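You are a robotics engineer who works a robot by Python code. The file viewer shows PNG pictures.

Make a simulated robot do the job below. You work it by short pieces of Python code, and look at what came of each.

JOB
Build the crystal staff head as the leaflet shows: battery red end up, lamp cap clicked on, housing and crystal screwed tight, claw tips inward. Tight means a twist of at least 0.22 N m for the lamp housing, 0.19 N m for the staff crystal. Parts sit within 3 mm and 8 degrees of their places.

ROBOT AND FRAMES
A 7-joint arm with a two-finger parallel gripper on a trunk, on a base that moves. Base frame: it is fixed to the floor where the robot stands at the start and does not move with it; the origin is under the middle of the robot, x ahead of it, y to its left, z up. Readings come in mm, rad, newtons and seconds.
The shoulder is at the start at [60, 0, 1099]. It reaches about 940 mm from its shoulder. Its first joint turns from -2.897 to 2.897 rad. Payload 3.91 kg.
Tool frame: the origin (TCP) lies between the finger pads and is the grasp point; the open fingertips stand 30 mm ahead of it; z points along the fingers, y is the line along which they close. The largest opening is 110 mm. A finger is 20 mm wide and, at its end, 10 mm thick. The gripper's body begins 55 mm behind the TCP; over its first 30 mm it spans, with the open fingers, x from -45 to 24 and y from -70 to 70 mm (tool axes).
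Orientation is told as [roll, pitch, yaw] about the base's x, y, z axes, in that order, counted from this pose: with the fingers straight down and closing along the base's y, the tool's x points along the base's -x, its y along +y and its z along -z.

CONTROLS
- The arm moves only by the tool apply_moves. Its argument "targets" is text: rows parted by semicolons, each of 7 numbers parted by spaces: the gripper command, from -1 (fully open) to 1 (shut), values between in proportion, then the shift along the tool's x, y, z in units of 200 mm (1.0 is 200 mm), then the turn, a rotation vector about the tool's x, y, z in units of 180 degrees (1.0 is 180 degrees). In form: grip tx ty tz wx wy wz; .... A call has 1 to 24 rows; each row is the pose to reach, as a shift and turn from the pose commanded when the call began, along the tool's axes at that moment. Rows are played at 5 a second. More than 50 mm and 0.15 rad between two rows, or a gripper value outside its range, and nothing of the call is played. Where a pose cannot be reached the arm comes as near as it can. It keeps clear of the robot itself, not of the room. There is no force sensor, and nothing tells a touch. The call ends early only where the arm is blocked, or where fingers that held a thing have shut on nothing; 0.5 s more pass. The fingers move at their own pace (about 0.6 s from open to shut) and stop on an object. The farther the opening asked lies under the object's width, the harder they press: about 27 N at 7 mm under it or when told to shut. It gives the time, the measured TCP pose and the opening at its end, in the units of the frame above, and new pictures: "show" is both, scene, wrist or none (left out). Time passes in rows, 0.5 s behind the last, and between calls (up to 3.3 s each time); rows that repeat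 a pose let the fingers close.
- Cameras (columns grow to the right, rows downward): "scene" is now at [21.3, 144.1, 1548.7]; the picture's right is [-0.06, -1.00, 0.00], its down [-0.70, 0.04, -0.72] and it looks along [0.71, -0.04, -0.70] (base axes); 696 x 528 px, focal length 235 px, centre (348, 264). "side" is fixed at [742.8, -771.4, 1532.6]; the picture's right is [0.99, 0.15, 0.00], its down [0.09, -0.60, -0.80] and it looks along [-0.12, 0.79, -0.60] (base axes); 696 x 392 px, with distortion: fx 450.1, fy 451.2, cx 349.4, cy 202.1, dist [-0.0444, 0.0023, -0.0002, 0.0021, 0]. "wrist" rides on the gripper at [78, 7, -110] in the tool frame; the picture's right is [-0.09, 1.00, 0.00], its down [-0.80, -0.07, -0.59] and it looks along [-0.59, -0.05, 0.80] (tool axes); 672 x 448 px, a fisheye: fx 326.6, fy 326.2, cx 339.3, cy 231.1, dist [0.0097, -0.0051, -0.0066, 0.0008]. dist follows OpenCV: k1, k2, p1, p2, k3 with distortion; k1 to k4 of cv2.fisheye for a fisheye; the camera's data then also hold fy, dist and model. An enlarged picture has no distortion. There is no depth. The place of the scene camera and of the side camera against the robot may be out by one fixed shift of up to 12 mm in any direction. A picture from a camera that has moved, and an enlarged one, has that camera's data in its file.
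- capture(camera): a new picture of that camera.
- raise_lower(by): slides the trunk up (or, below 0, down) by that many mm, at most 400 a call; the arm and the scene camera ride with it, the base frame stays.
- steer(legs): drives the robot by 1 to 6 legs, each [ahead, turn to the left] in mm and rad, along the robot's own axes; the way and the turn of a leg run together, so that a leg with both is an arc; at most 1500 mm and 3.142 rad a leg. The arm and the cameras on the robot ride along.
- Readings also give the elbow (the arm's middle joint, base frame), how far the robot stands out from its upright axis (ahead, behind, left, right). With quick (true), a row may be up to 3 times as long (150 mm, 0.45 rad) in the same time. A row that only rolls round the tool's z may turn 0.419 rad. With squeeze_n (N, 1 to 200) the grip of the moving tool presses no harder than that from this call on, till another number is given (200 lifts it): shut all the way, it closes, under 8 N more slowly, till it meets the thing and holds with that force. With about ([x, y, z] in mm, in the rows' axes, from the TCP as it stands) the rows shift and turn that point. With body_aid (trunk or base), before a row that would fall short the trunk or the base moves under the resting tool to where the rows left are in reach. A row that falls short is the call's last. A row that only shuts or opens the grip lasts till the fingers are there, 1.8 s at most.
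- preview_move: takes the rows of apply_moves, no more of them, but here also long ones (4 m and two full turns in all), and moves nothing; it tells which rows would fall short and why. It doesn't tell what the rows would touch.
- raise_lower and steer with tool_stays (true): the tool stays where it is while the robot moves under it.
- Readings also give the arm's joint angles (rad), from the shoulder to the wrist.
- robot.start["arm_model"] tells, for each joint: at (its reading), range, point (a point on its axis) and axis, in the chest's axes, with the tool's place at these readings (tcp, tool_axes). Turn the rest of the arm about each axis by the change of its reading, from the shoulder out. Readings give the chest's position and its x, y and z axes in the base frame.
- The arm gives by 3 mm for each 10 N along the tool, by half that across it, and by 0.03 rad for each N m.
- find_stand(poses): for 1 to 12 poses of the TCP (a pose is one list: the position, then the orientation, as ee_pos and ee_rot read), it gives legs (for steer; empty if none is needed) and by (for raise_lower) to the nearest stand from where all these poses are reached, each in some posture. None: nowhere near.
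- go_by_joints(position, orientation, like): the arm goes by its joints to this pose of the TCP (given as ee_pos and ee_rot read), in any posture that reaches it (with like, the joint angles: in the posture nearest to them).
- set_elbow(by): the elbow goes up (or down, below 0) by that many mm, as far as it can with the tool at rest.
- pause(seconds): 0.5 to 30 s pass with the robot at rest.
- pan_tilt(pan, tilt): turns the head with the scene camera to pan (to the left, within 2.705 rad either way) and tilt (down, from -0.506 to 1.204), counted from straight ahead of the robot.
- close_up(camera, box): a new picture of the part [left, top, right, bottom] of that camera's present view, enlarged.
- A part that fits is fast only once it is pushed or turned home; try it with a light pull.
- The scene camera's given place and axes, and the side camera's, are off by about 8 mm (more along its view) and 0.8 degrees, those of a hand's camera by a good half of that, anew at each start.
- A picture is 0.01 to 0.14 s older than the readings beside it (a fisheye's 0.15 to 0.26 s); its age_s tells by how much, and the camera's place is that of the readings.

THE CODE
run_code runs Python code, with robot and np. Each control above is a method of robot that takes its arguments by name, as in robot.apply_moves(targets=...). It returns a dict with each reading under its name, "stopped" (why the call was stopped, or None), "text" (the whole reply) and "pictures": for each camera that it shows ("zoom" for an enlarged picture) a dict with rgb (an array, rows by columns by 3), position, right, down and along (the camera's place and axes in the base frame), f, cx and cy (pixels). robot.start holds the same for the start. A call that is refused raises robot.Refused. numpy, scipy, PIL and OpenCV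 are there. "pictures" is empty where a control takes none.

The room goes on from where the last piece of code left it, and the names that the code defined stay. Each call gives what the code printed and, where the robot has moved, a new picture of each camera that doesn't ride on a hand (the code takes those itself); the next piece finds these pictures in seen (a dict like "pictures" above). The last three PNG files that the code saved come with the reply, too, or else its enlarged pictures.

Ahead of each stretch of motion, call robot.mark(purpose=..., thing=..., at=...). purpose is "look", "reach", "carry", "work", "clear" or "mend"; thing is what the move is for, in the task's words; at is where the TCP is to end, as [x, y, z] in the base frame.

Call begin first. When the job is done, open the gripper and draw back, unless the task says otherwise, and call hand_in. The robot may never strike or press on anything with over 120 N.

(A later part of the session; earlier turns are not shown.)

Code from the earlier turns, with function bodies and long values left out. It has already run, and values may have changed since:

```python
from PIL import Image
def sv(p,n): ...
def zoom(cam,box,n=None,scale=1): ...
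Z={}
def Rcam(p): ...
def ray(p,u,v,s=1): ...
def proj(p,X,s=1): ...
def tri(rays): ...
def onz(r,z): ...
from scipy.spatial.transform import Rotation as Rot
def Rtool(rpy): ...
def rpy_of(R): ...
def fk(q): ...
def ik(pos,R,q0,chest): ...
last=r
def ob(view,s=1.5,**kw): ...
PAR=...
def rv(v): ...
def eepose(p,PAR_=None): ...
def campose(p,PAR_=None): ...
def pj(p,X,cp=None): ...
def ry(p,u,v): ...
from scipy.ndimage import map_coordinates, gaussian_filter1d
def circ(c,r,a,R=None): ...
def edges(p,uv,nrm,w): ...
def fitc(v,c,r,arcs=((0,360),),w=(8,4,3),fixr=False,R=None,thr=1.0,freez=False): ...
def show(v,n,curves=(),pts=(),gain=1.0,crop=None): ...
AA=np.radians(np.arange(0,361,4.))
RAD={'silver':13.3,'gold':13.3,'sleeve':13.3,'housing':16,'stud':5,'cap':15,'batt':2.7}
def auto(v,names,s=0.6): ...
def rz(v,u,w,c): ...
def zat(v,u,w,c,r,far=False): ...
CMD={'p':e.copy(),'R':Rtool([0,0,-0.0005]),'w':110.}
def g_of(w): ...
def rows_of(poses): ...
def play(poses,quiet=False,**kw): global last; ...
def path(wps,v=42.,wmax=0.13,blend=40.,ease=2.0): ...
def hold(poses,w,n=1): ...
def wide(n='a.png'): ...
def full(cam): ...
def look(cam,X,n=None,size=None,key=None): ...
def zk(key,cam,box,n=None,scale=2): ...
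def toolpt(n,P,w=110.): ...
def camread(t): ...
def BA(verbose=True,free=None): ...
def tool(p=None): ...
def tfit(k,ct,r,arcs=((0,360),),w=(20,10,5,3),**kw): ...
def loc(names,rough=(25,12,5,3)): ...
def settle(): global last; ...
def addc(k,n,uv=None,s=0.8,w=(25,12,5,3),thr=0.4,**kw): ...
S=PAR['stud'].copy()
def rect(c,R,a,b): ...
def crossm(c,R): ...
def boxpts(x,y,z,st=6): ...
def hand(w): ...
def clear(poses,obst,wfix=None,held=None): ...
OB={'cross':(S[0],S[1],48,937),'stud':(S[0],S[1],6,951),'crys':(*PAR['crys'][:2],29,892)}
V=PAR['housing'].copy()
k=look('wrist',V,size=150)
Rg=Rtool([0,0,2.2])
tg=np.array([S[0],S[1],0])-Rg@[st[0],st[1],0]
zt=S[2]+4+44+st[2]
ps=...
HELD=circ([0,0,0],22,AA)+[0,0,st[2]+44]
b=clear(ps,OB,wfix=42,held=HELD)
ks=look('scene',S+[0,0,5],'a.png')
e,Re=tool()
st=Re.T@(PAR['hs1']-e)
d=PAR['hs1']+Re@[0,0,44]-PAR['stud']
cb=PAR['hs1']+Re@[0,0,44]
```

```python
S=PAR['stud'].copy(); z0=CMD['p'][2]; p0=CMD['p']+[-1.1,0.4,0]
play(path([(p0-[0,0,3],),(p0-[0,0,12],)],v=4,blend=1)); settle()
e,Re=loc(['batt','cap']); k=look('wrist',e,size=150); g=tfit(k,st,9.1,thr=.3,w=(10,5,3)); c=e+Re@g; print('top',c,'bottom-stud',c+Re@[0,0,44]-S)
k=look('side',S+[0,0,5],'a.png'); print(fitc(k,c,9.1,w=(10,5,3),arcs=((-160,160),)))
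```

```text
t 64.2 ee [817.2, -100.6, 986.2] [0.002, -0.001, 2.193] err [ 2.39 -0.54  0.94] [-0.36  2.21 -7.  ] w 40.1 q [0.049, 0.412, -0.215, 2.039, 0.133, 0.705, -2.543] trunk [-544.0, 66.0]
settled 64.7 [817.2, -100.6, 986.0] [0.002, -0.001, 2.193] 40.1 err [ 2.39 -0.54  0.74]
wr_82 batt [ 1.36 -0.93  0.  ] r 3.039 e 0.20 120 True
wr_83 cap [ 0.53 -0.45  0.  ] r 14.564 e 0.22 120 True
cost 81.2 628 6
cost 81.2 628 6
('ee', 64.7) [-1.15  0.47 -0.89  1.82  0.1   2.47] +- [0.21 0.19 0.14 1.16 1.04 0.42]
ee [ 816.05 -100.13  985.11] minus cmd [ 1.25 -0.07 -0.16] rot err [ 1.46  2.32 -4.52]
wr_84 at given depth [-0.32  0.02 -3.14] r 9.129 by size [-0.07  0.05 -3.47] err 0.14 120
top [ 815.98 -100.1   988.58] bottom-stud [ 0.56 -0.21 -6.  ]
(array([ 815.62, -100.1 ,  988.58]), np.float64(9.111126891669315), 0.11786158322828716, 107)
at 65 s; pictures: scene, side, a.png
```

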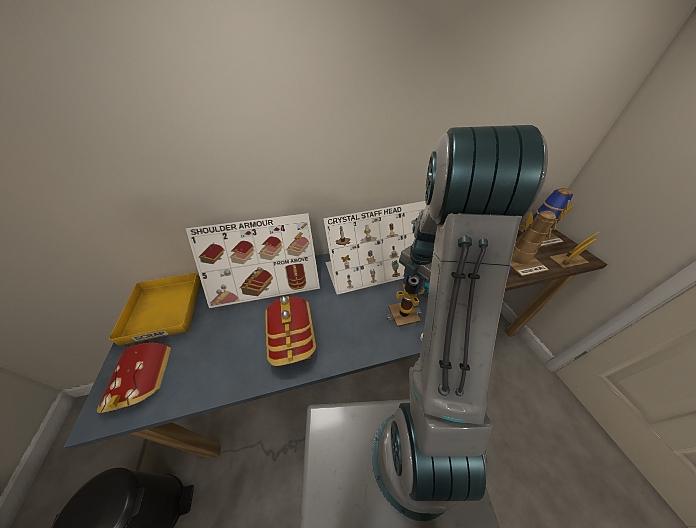

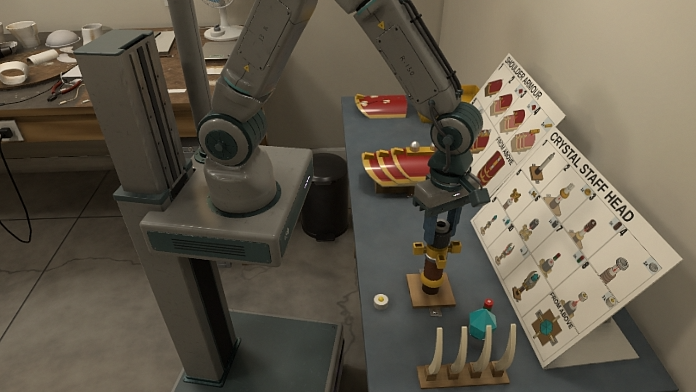

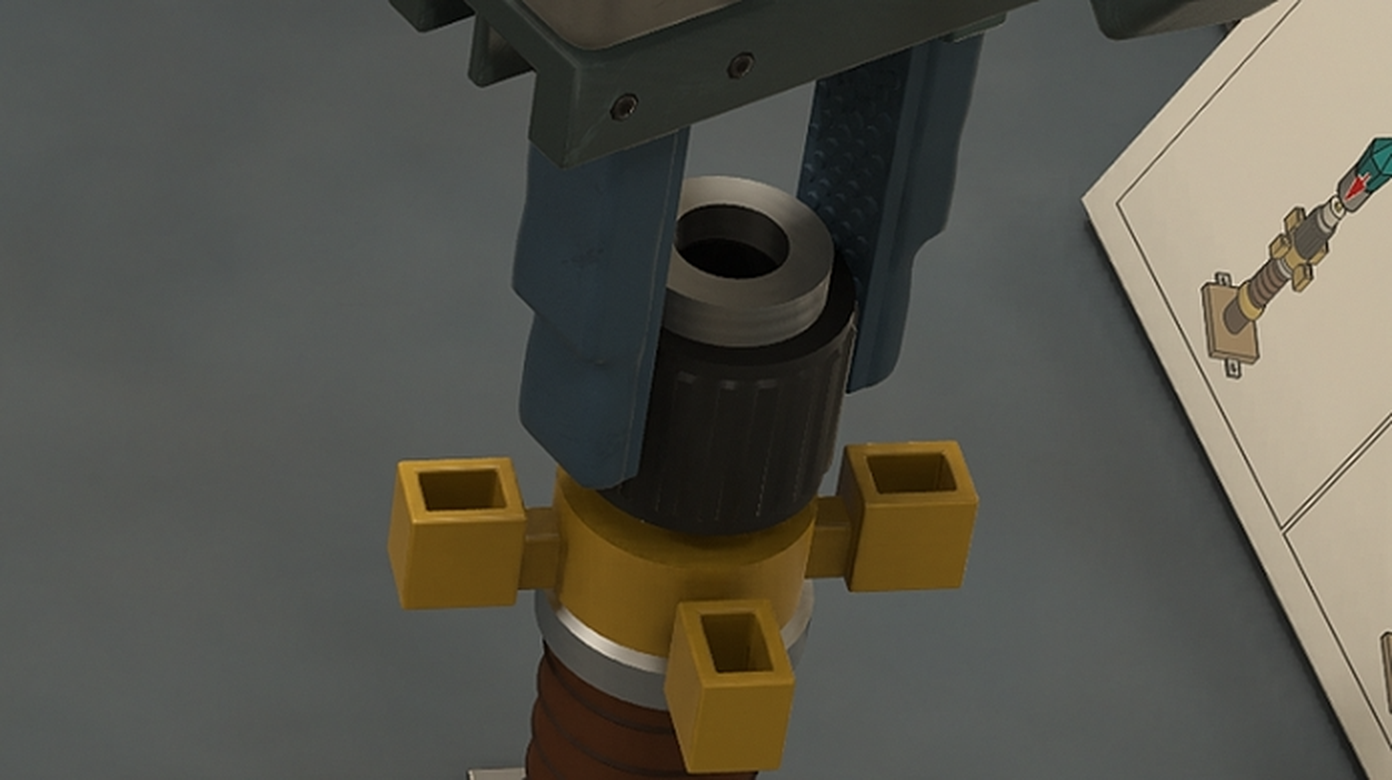

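```python
play(path([(CMD['p']+[-0.35,0.2,-6.5],)],v=3)); settle()
e,Re=loc(['batt','cap']); k=look('wrist',e,size=150); g=tfit(k,st,9.1,thr=.3,w=(10,5,3)); c=e+Re@g; print('top',c,'bottom-stud',c+Re@[0,0,44]-S)
k=look('side',S+[0,0,5],'a.png'); print(fitc(k,c,9.1,w=(10,5,3),arcs=((-160,160),)))
```

```text
t 65.6 ee [815.3, -101.1, 984.0] [0.0, 0.001, 2.195] err [ 0.84 -1.24  5.24] [-0.81 -0.59 -5.  ] w 40.1 q [0.051, 0.415, -0.213, 2.04, 0.133, 0.698, -2.545] trunk [-544.0, 66.0]
settled 66.1 [815.3, -101.1, 984.0] [0.0, 0.001, 2.195] 40.1 err [ 0.84 -1.24  5.24]
wr_86 batt [-0.21 -1.09  0.  ] r 3.035 e 0.19 120 True
wr_87 cap [-0.3  -0.95  0.  ] r 14.510 e 0.20 120 True
cost 82.7 644 6
cost 82.7 644 6
('ee', 66.1) [ 0.2   0.95 -0.07  0.42 -0.09  0.63] +- [0.2  0.17 0.14 1.04 1.   0.41]
ee [ 815.5  -100.15  983.93] minus cmd [ 1.04 -0.28  5.17] rot err [-0.39 -0.68 -4.37]
wr_88 at given depth [-0.1   0.03 -3.14] r 9.115 by size [ 0.03  0.05 -3.31] err 0.19 120
top [ 815.47 -100.19  987.25] bottom-stud [ 0.18 -0.38 -7.33]
(array([ 815.21, -100.43,  987.25]), np.float64(9.103139736240886), 0.16471849726216858, 107)
at 66 s; pictures: scene, side, a.png
```

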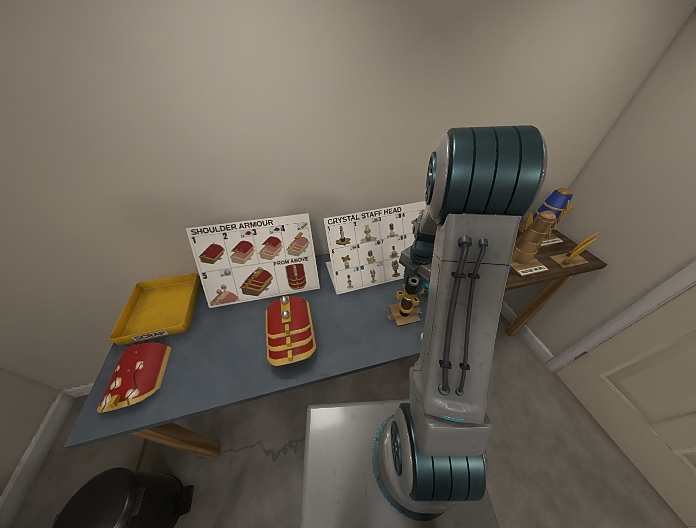

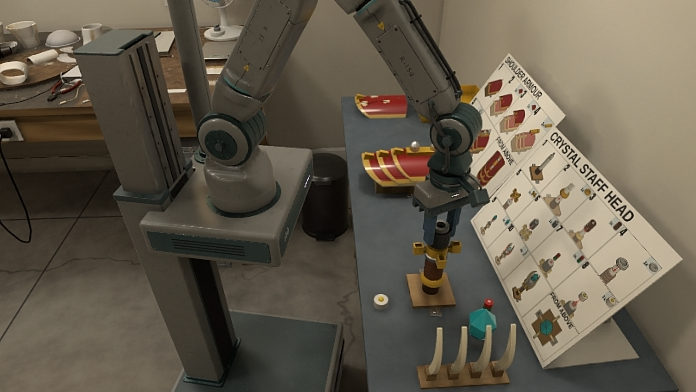

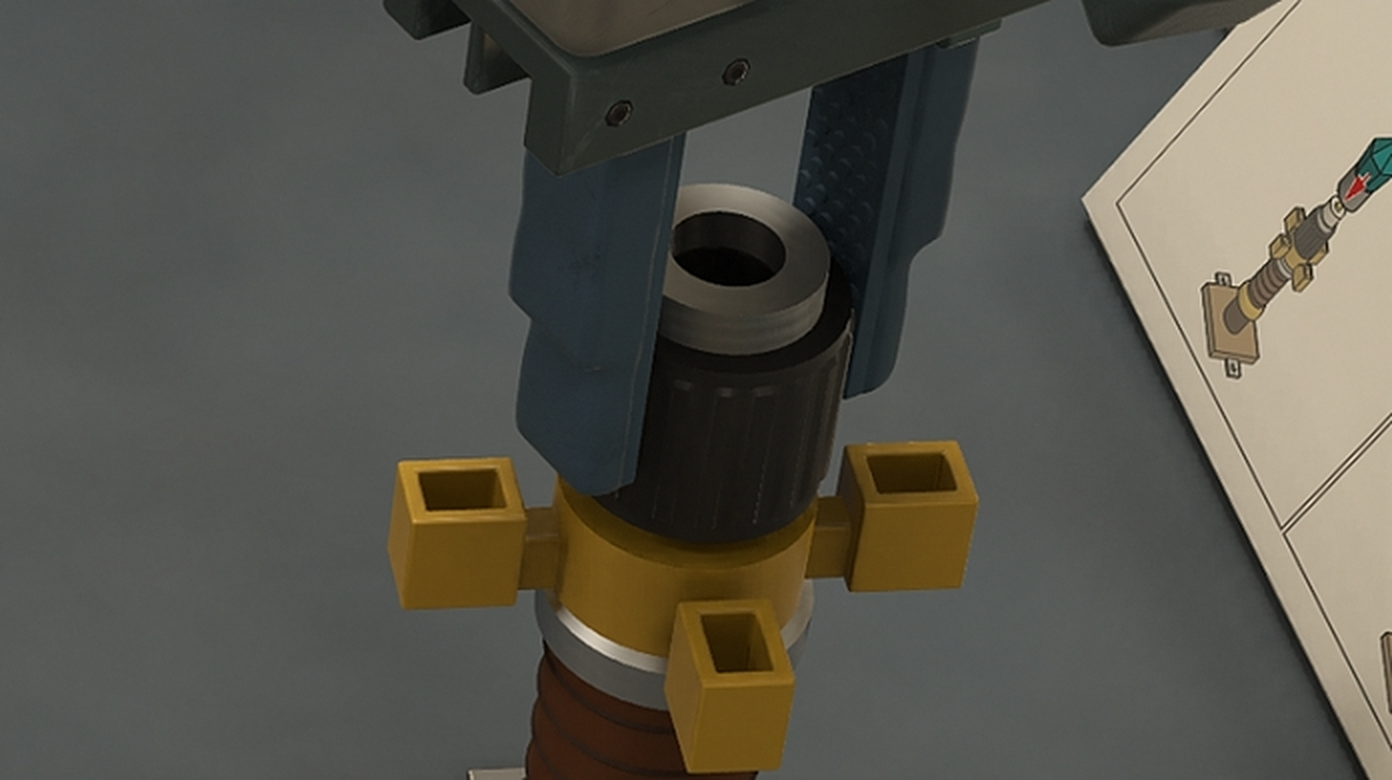

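```python
def turn(da,p1=None,step=0.36,w=None):
    N=1
    while True:
        k=np.arange(N)+0.5; vel=np.minimum(1,np.minimum(k+.3,N-k)/1.5)
        if vel.sum()*step>=abs(da): break
        N+=1
    f=np.cumsum(vel)/vel.sum(); p1=CMD['p'] if p1 is None else np.array(p1,float)
    return [(CMD['p']+(p1-CMD['p'])*x,CMD['R']@rv([0,0,-da*x]),CMD['w'] if w is None else w) for x in f]
def yawof(): return rpy_of(CMD['R'])[2]
def sidez(c,r,n=None,cam='side',**kw):
    k=look(cam,c,n); cc,rr,e,m=fitc(k,c,r,w=(12,6,3),fixr=True,**kw); o,_=campose(Z[k]); d=cc-o; t=((S[:2]-o[:2])@d[:2])/(d[:2]@d[:2]); X=o+t*d
    print(k,'on axis',X-[*S[:2],0],'e %.2f'%e,m); return X[2]
look('wrist',tool()[0]-[0,0,20],size=150,key='rib0')
ps=turn(-np.pi,CMD['p']+[0,0.3,1.5]); print(robot.preview_move(targets=rows_of(ps))['text'])
robot.mark(purpose="work",thing="lamp housing",at=[S[0],S[1],978])
play(ps); settle()
e,Re=tool(); sidez([*S[:2],e[2]+3.3],9.1,'a.png',arcs=((-160,160),)); look('wrist',e-[0,0,20],'b.png',size=150,key='rib1');
```

```text
every row is in reach
t 68.5 ee [815.9, -99.9, 982.7] [0.002, -0.001, -0.94] err [ 1.44 -0.34  2.44] [ 0.37 -2.21  1.59] w 40.1 q [-0.536, 0.613, -0.97, 2.042, 0.684, 0.85, 0.103] trunk [-544.0, 66.0]
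settled 69.0 [815.9, -99.9, 982.7] [0.002, -0.001, -0.942] 40.1 err [ 1.44 -0.34  2.44]
si_91 on axis [ -0.13   0.01 985.88] e 0.11 107
at 69 s; pictures: scene, side, a.png, b.png
```

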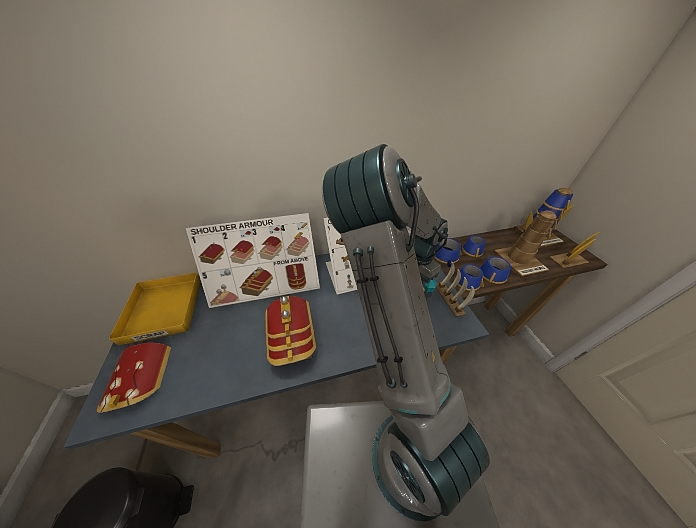

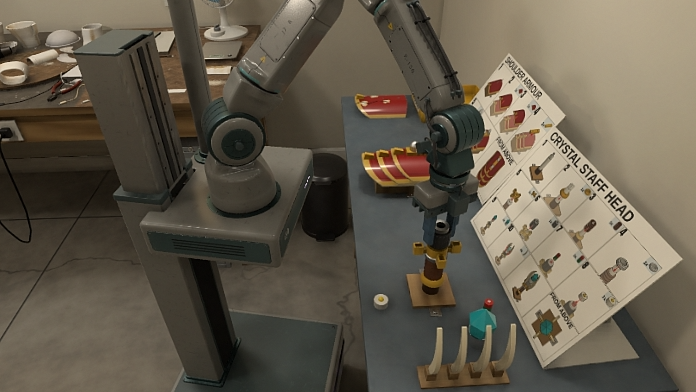

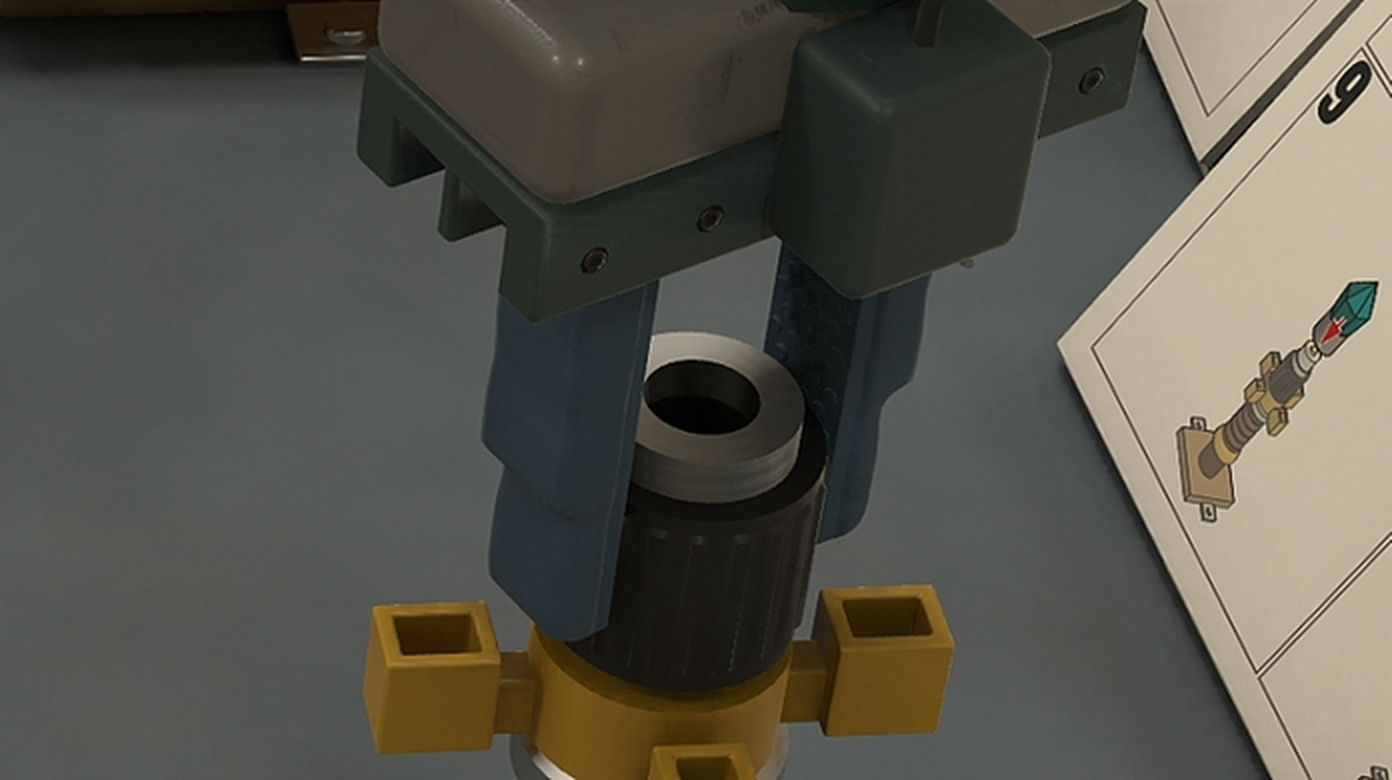

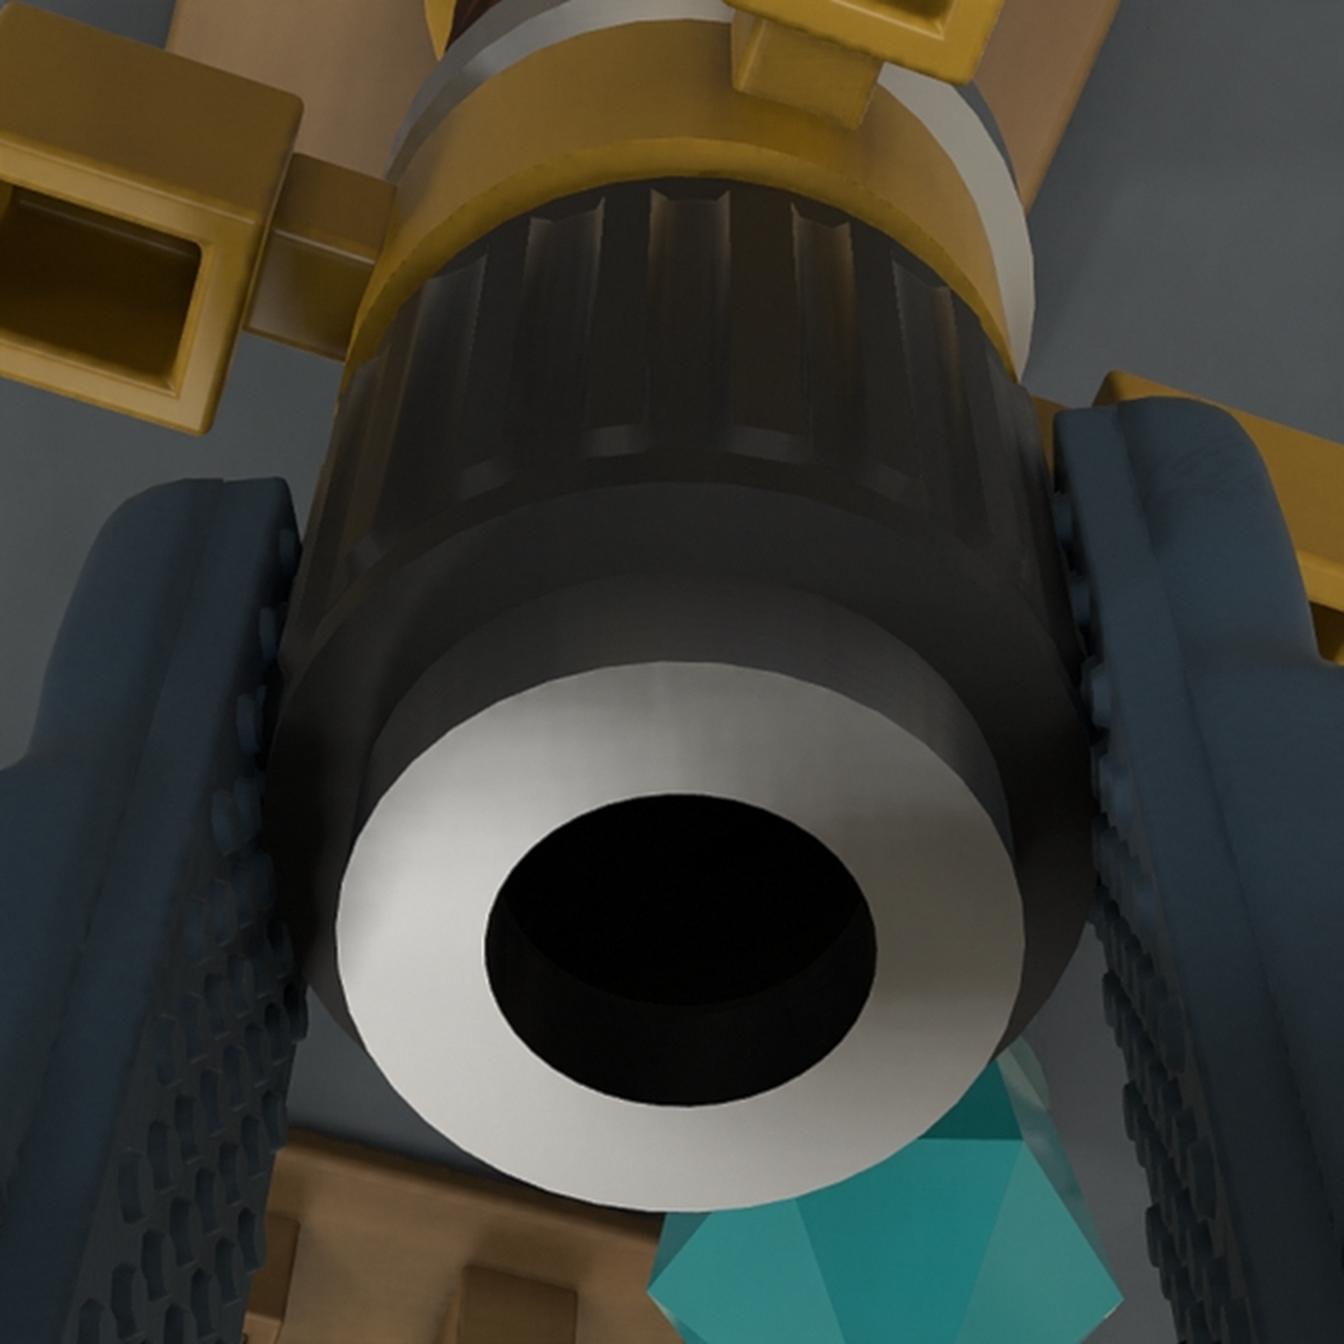

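```python
def ribs(k,ct=None,r=21.3,zs=(14,36)):
    p=Z[k]; e,Re=eepose(p); ct=st if ct is None else ct; a=np.radians(np.arange(-50,50,0.25)); im=p['rgb'].astype(float).mean(2); out=[]
    for z in np.arange(zs[0]-6,zs[1]+8,0.25):
        uv=(pj(p,circ(e+Re@(ct+[0,0,z]),r,a,Re))+.5)/2-.5; out.append(map_coordinates(im,[uv[:,1],uv[:,0]],order=1))
    o=np.array(out); return np.clip((o-o.mean())/o.std()*50+128,0,255).astype(np.uint8)
ps=turn(-2.95,CMD['p']+[0,0,-1.5]); pv=robot.preview_move(targets=rows_of(ps))['text']; print(pv)
if 'every row' in pv:
    play(ps); settle()
    e,Re=tool(); sidez([*S[:2],e[2]+3.3],9.1,'a.png',arcs=((-160,160),)); look('wrist',e-[0,0,20],size=150,key='rib2')
    Image.fromarray(np.vstack([ribs(k) for k in ['rib0','rib1','rib2']])).resize((800,864)).save('b.png')
```

```text
every row is in reach
t 71.3 ee [816.1, -100.1, 981.6] [-0.001, 0.004, 2.393] err [ 1.64 -0.54  2.84] [-1.99 -3.61  1.41] w 40.1 q [-0.756, 1.065, -1.461, 2.042, 1.154, 1.258, 2.697] trunk [-544.0, 66.0]
settled 71.8 [816.1, -100.1, 981.6] [-0.001, 0.004, 2.393] 40.1 err [ 1.64 -0.54  2.84]
si_93 on axis [ -0.01   0.   984.98] e 0.20 89
at 72 s; pictures: scene, side, a.png, b.png
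```

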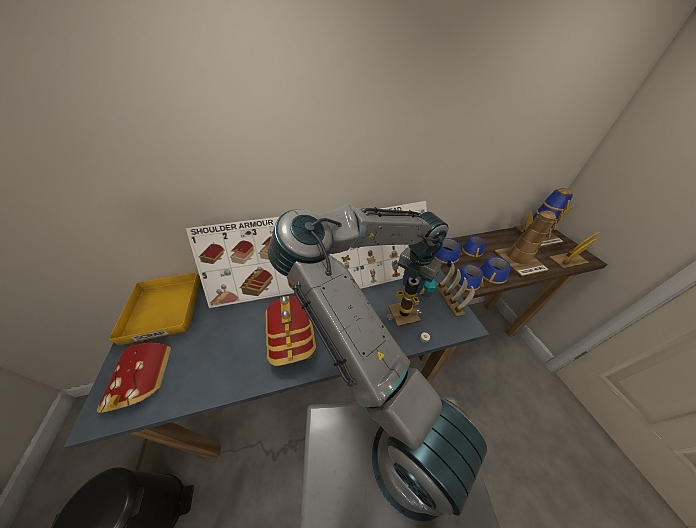

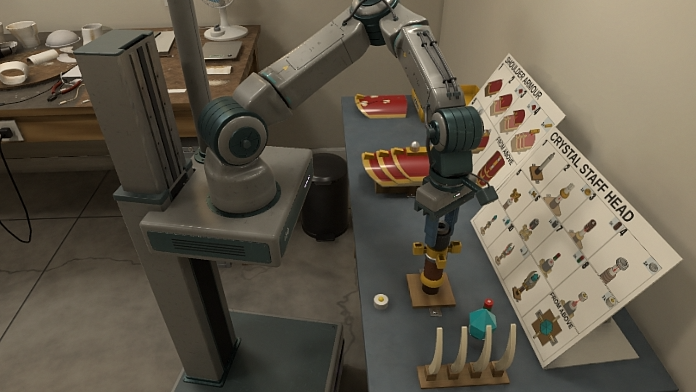

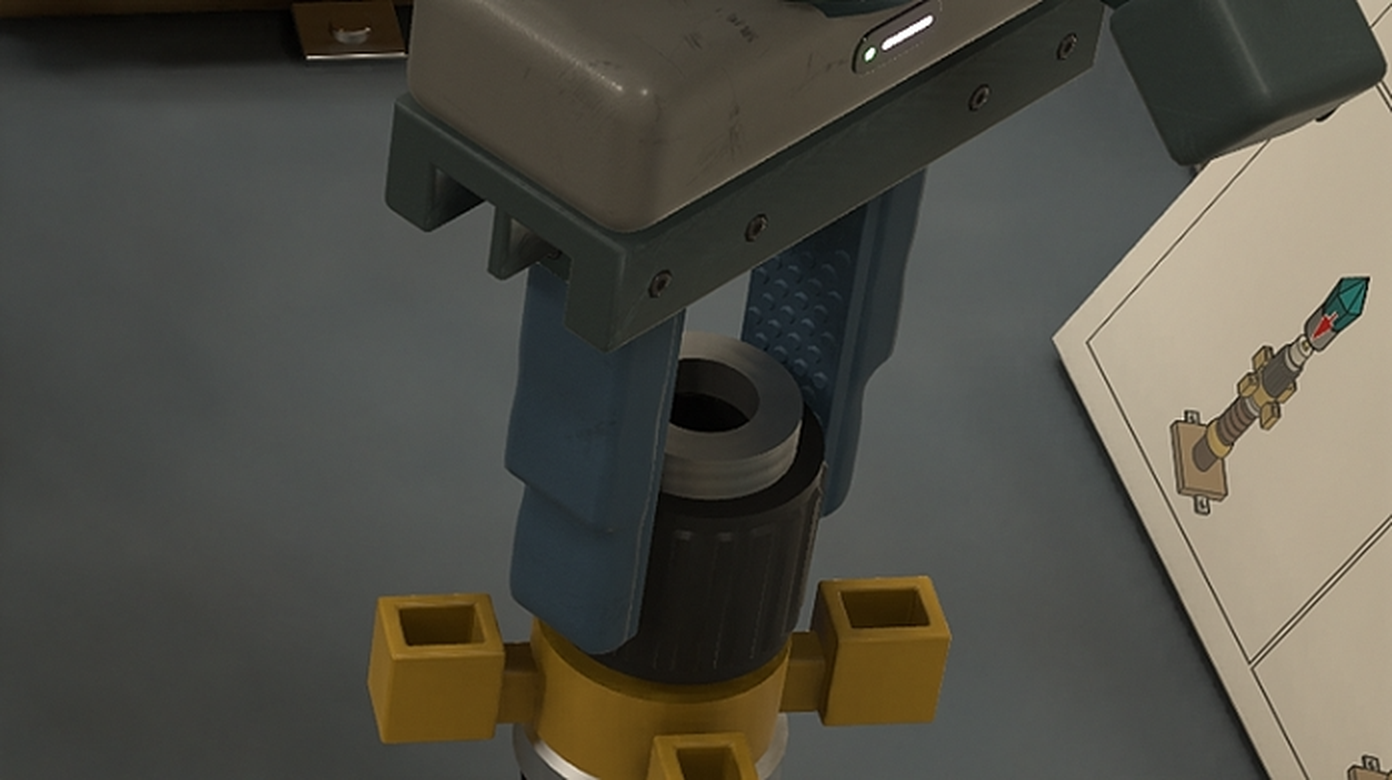

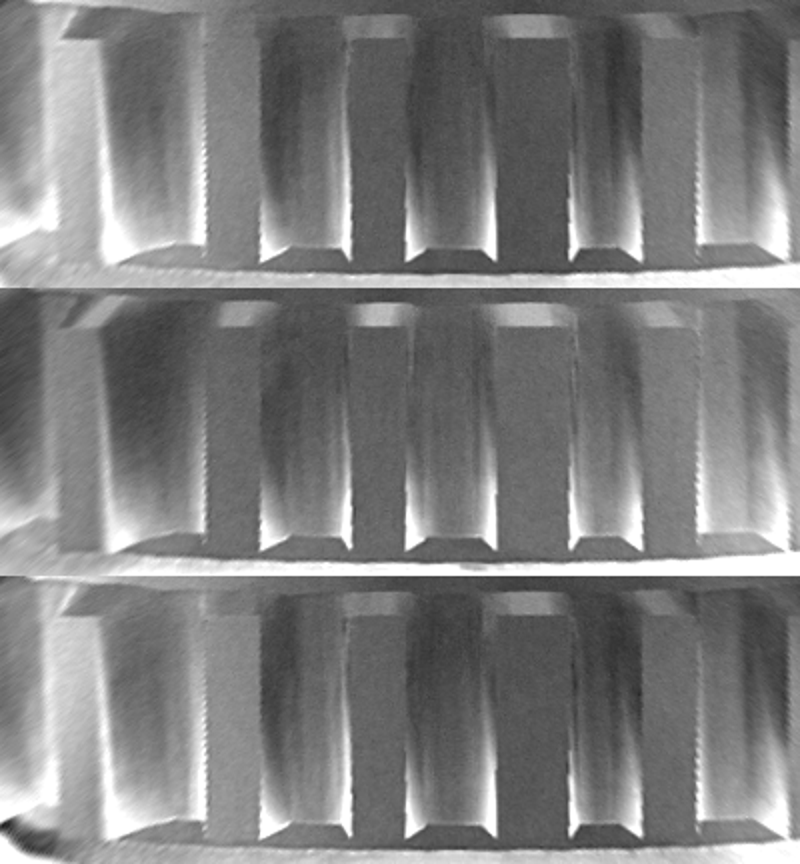

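```python
print(fitc('si_93',[*S[:2],941],21.0,arcs=((-125,-20),),w=(6,3),fixr=True,freez=True,thr=.3))
ps=hold([],54); ps+=turn(6.0,CMD['p']+[-0.3,0,1.0],step=0.41,w=54); ps=hold(ps,0); pv=robot.preview_move(targets=rows_of(ps))['text']; print(len(ps),pv)
if 'every row' in pv:
    play(ps); e,Re=tool(); look('wrist',e-[0,0,20],size=150,key='rib0'); st=tfit('rib0',[0,0,-5],9.1,thr=.3)
    play(turn(-np.pi,CMD['p']+[0,0,-2])); settle()
    e,Re=tool(); sidez([*S[:2],984],9.1,'a.png',arcs=((-160,160),)); look('wrist',e-[0,0,20],size=150,key='rib1')
    Image.fromarray(np.vstack([ribs(k) for k in ['rib0','rib1']])).resize((800,576)).save('b.png')
```

```text
(array([815.32, -99.83, 941.34]), 21.0, 0.3214694371945824, 35)
18 would fall short: row 10, 11, 12, 13, 14, 15, 16 (row 10: joint 6, 7 at its end (1 is at the shoulder); short by 2.0 mm and 2.374 rad; another posture of the arm reaches the last pose; with body_aid the robot looks for a place from which the rows are in reach)
at 72 s; pictures: scene, side
```

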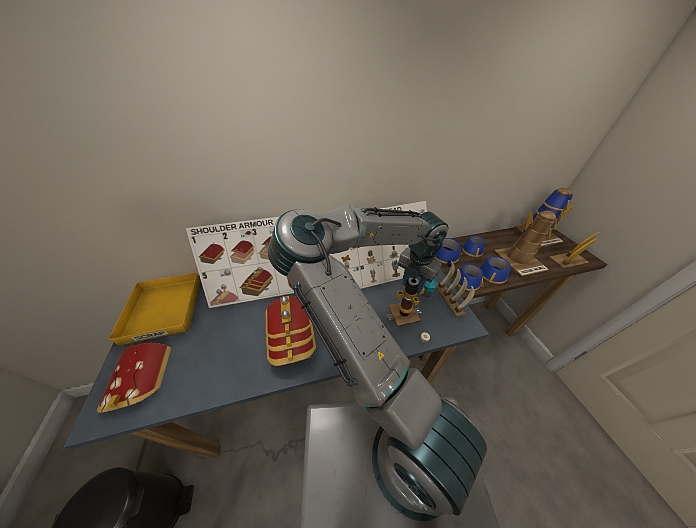

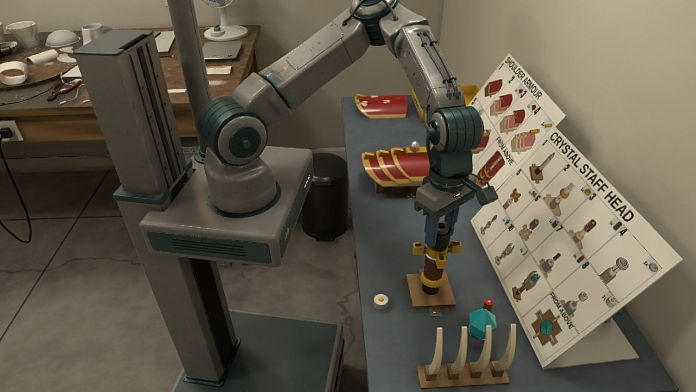

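```python
def rows_of(poses):
    out=[]; prev=np.zeros(3)
    for p,R,w in poses:
        t=CMD['R'].T@(np.array(p)-CMD['p'])/200; r=Rot.from_matrix(CMD['R'].T@R).as_rotvec(); n=np.linalg.norm(r)
        if n>1e-9: r=min([r*(1+k*2*np.pi/n) for k in (-1,0,1)],key=lambda x:np.linalg.norm(x-prev))
        prev=r; out.append(' '.join('%.6f'%x for x in [g_of(w),*t,*(r/np.pi)]))
    return '; '.join(out)
pv=robot.preview_move(targets=rows_of(ps))['text']; print(len(ps),pv)
if 'every row' in pv:
    play(ps); e,Re=tool(); look('wrist',e-[0,0,20],size=150,key='rib0'); st=tfit('rib0',[0,0,-5],9.1,thr=.3)
    play(turn(-np.pi,CMD['p']+[0,0,-2])); settle()
    e,Re=tool(); sidez([*S[:2],984],9.1,'a.png',arcs=((-160,160),)); look('wrist',e-[0,0,20],size=150,key='rib1')
    Image.fromarray(np.vstack([ribs(k) for k in ['rib0','rib1']])).resize((800,576)).save('b.png')
```

```text
18 every row is in reach
t 76.7 ee [814.8, -100.4, 980.5] [0.001, 0.001, 2.11] err [ 0.64 -0.84  0.74] [-1.37  0.35  1.59] w 40.4 q [0.03, 0.422, -0.236, 2.044, 0.147, 0.691, -2.471] trunk [-544.0, 66.0]
rib0 at given depth [-0.36  0.05 -5.  ] r 9.168 by size [ 0.22  0.12 -5.75] err 0.16 120
t 79.1 ee [816.2, -98.8, 979.5] [0.003, 0.001, -1.03] err [2.04 0.76 1.74] [ 2.4  -2.06  3.18] w 40.4 q [-0.548, 0.634, -0.99, 2.047, 0.723, 0.85, 0.162] trunk [-544.0, 66.0]
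settled 79.6 [816.2, -98.8, 979.5] [0.003, -0.001, -1.032] 40.4 err [2.04 0.76 1.74]
si_96 on axis [ -0.12   0.01 984.19] e 0.12 107
at 80 s; pictures: scene, side, a.png, b.png
```

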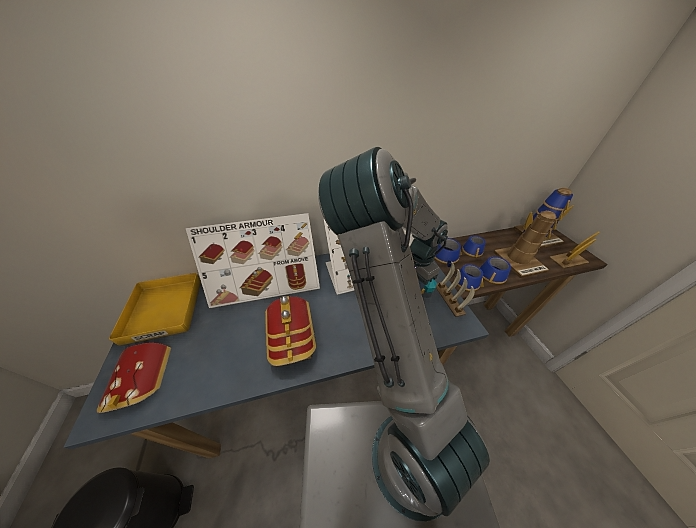

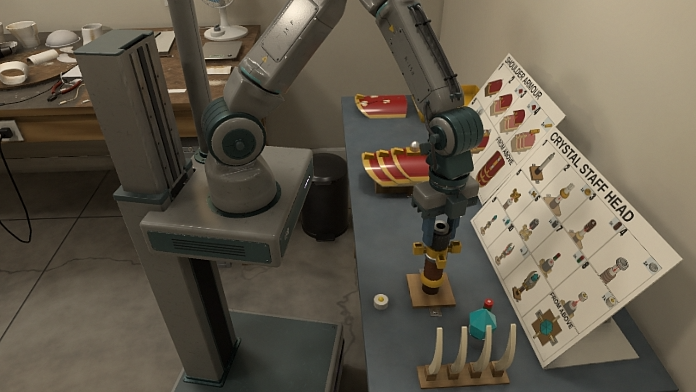

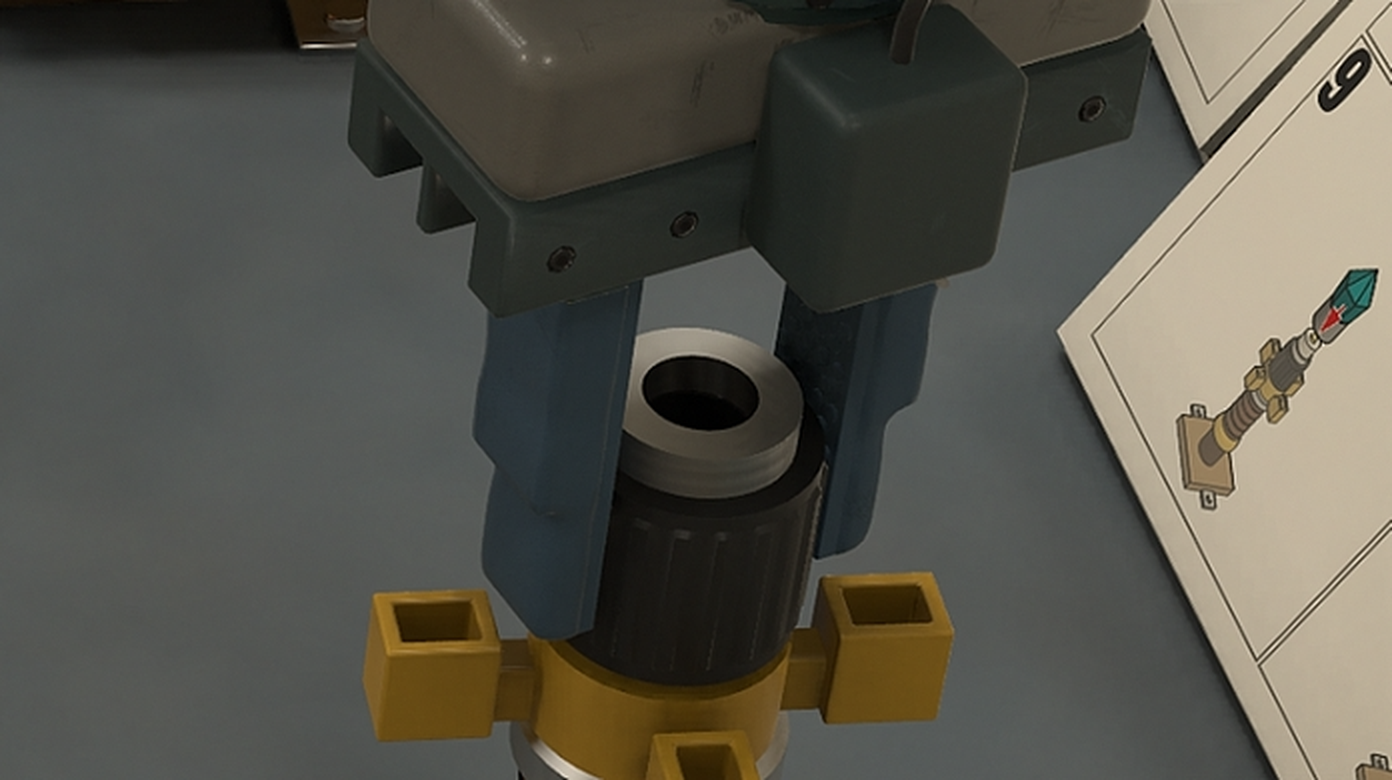

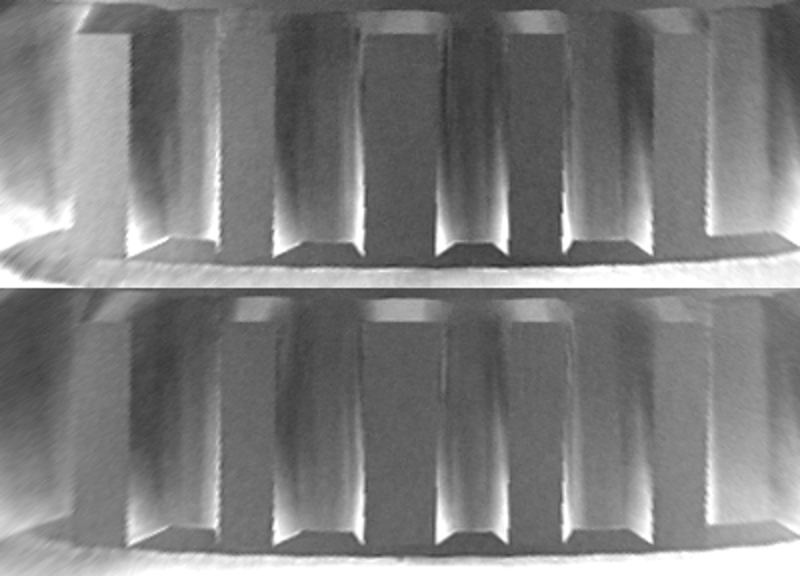

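```python
def slip(k0,k1):
    a,b=[np.abs(np.gradient(ribs(k)[70:125].astype(float).mean(0))) for k in (k0,k1)]; a-=a.mean(); b-=b.mean()
    c=np.correlate(b,a,'full'); i=c.argmax(); s=(i-len(a)+1)*0.25; print('slip deg',s,'corr %.2f'%(c[i]/np.linalg.norm(a)/np.linalg.norm(b))); return s
def stroke(da,dz,zg):
    play(turn(da,CMD['p']+[0,0,dz]))
    e,Re=tool(); z=sidez([*S[:2],zg],9.1,'a.png',arcs=((-130,130),)); look('wrist',e-[0,0,20],size=150,key='rib1')
    Image.fromarray(np.vstack([ribs(k) for k in ['rib0','rib1']])).resize((800,576)).save('b.png')
    return slip('rib0','rib1'),z
def rewind(da,w=54,dz=0.8):
    global st
    ps=hold([],w); ps+=turn(da,CMD['p']+[0,0,dz],step=0.41,w=w); play(hold(ps,0))
    e,Re=tool(); look('wrist',e-[0,0,20],size=150,key='rib0'); st=tfit('rib0',[0,0,st[2]],9.1,thr=.3)
s_,z_=stroke(-2.86,-0.6,983.4)
if abs(s_)<1:
    rewind(6.0); s_,z_=stroke(-np.pi,-1.8,982.5)
```

```text
t 81.9 ee [816.1, -99.2, 978.8] [0.003, 0.005, 2.385] err [1.94 0.36 1.64] [-5.61 -1.59 -5.01] w 40.4 q [-0.757, 1.072, -1.456, 2.047, 1.161, 1.251, 2.7] trunk [-544.0, 66.0]
si_98 on axis [ -0.08   0.01 983.39] e 0.17 86
slip deg 0.0 corr 0.96
t 86.8 ee [815.2, -100.6, 977.9] [0.003, 0.001, 2.108] err [ 1.04 -1.04 -0.06] [-2.39  2.07  1.18] w 40.4 q [0.031, 0.426, -0.232, 2.047, 0.147, 0.684, -2.466] trunk [-544.0, 66.0]
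rib0 at given depth [ 0.42  0.01 -5.75] r 9.156 by size [ 0.89  0.07 -6.36] err 0.16 120
t 89.2 ee [815.4, -101.9, 976.7] [0.001, -0.003, -1.036] err [ 1.24 -2.34  0.54] [-2.07 -2.39 -1.22] w 40.4 q [-0.545, 0.641, -0.986, 2.049, 0.73, 0.845, 0.164] trunk [-544.0, 66.0]
si_101 on axis [ -0.04   0.   982.5 ] e 0.15 87
slip deg 0.0 corr 0.91
at 89 s; pictures: scene, side, a.png, b.png
```

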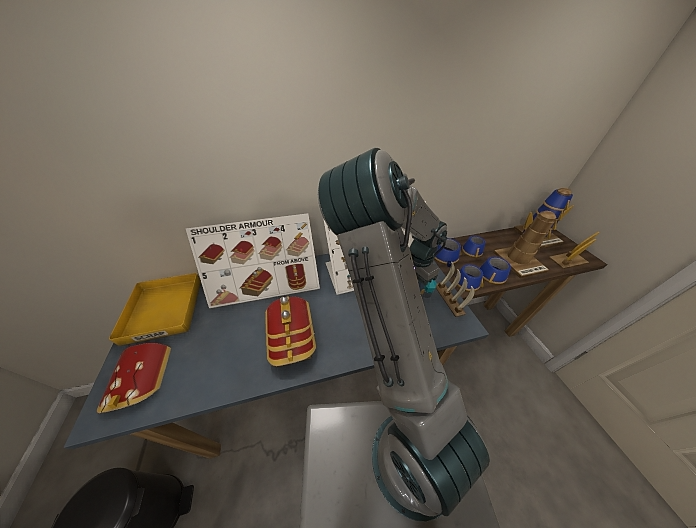

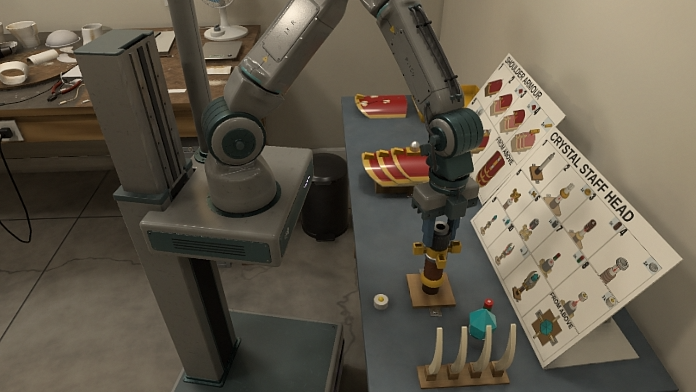

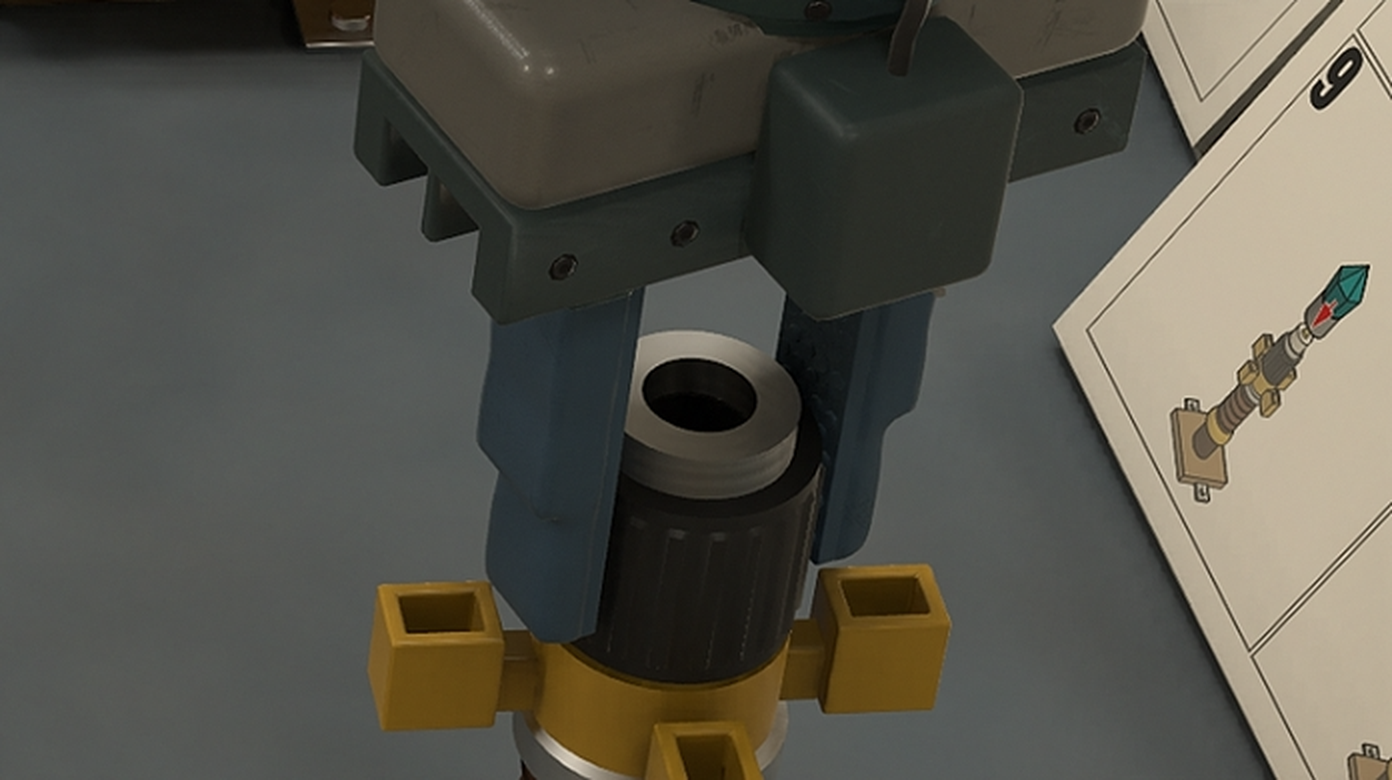

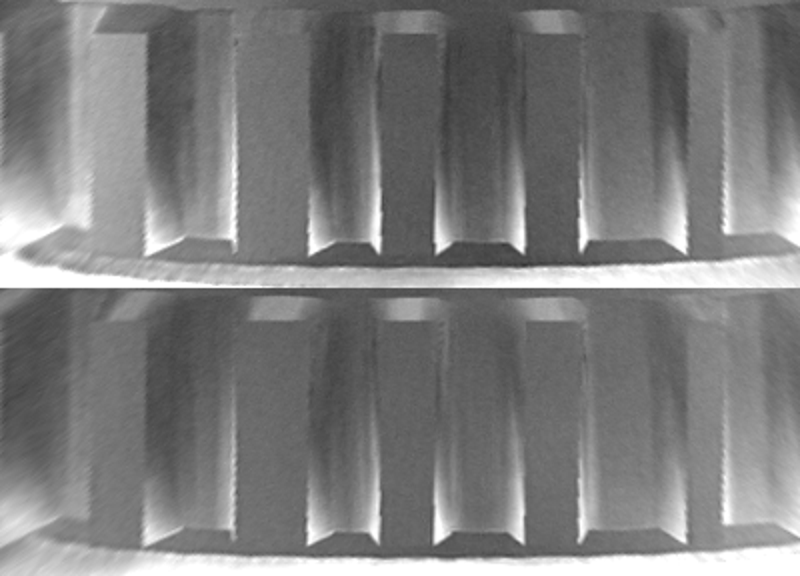

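```python
def yerr(): return 1000*Rot.from_matrix(Rtool(last['ee_rot'])@CMD['R'].T).as_rotvec()[2]
for da in (-1.9,-1.05):
    s_,z_=stroke(da,-0.5,982)
    if abs(s_)>0.7 or yerr()>10: break
```

```text
t 91.0 ee [814.8, -100.9, 976.2] [0.001, 0.0, -2.939] err [ 0.64 -1.34  0.54] [-0.98 -0.2  -4.22] w 40.4 q [-0.724, 0.93, -1.333, 2.049, 1.052, 1.112, 1.815] trunk [-544.0, 66.0]
si_103 on axis [  0.77  -0.09 981.51] e 0.35 9
slip deg 0.0 corr 0.96
t 92.3 ee [814.9, -100.5, 976.0] [0.001, 0.0, 2.297] err [ 0.74 -0.94  0.84] [-0.66  0.75 -1.41] w 40.4 q [-0.754, 1.084, -1.456, 2.047, 1.171, 1.262, 2.782] trunk [-544.0, 66.0]
si_105 on axis [ -0.09   0.01 981.72] e 0.14 87
slip deg 0.0 corr 0.95
at 92 s; pictures: scene, side, a.png, b.png
```

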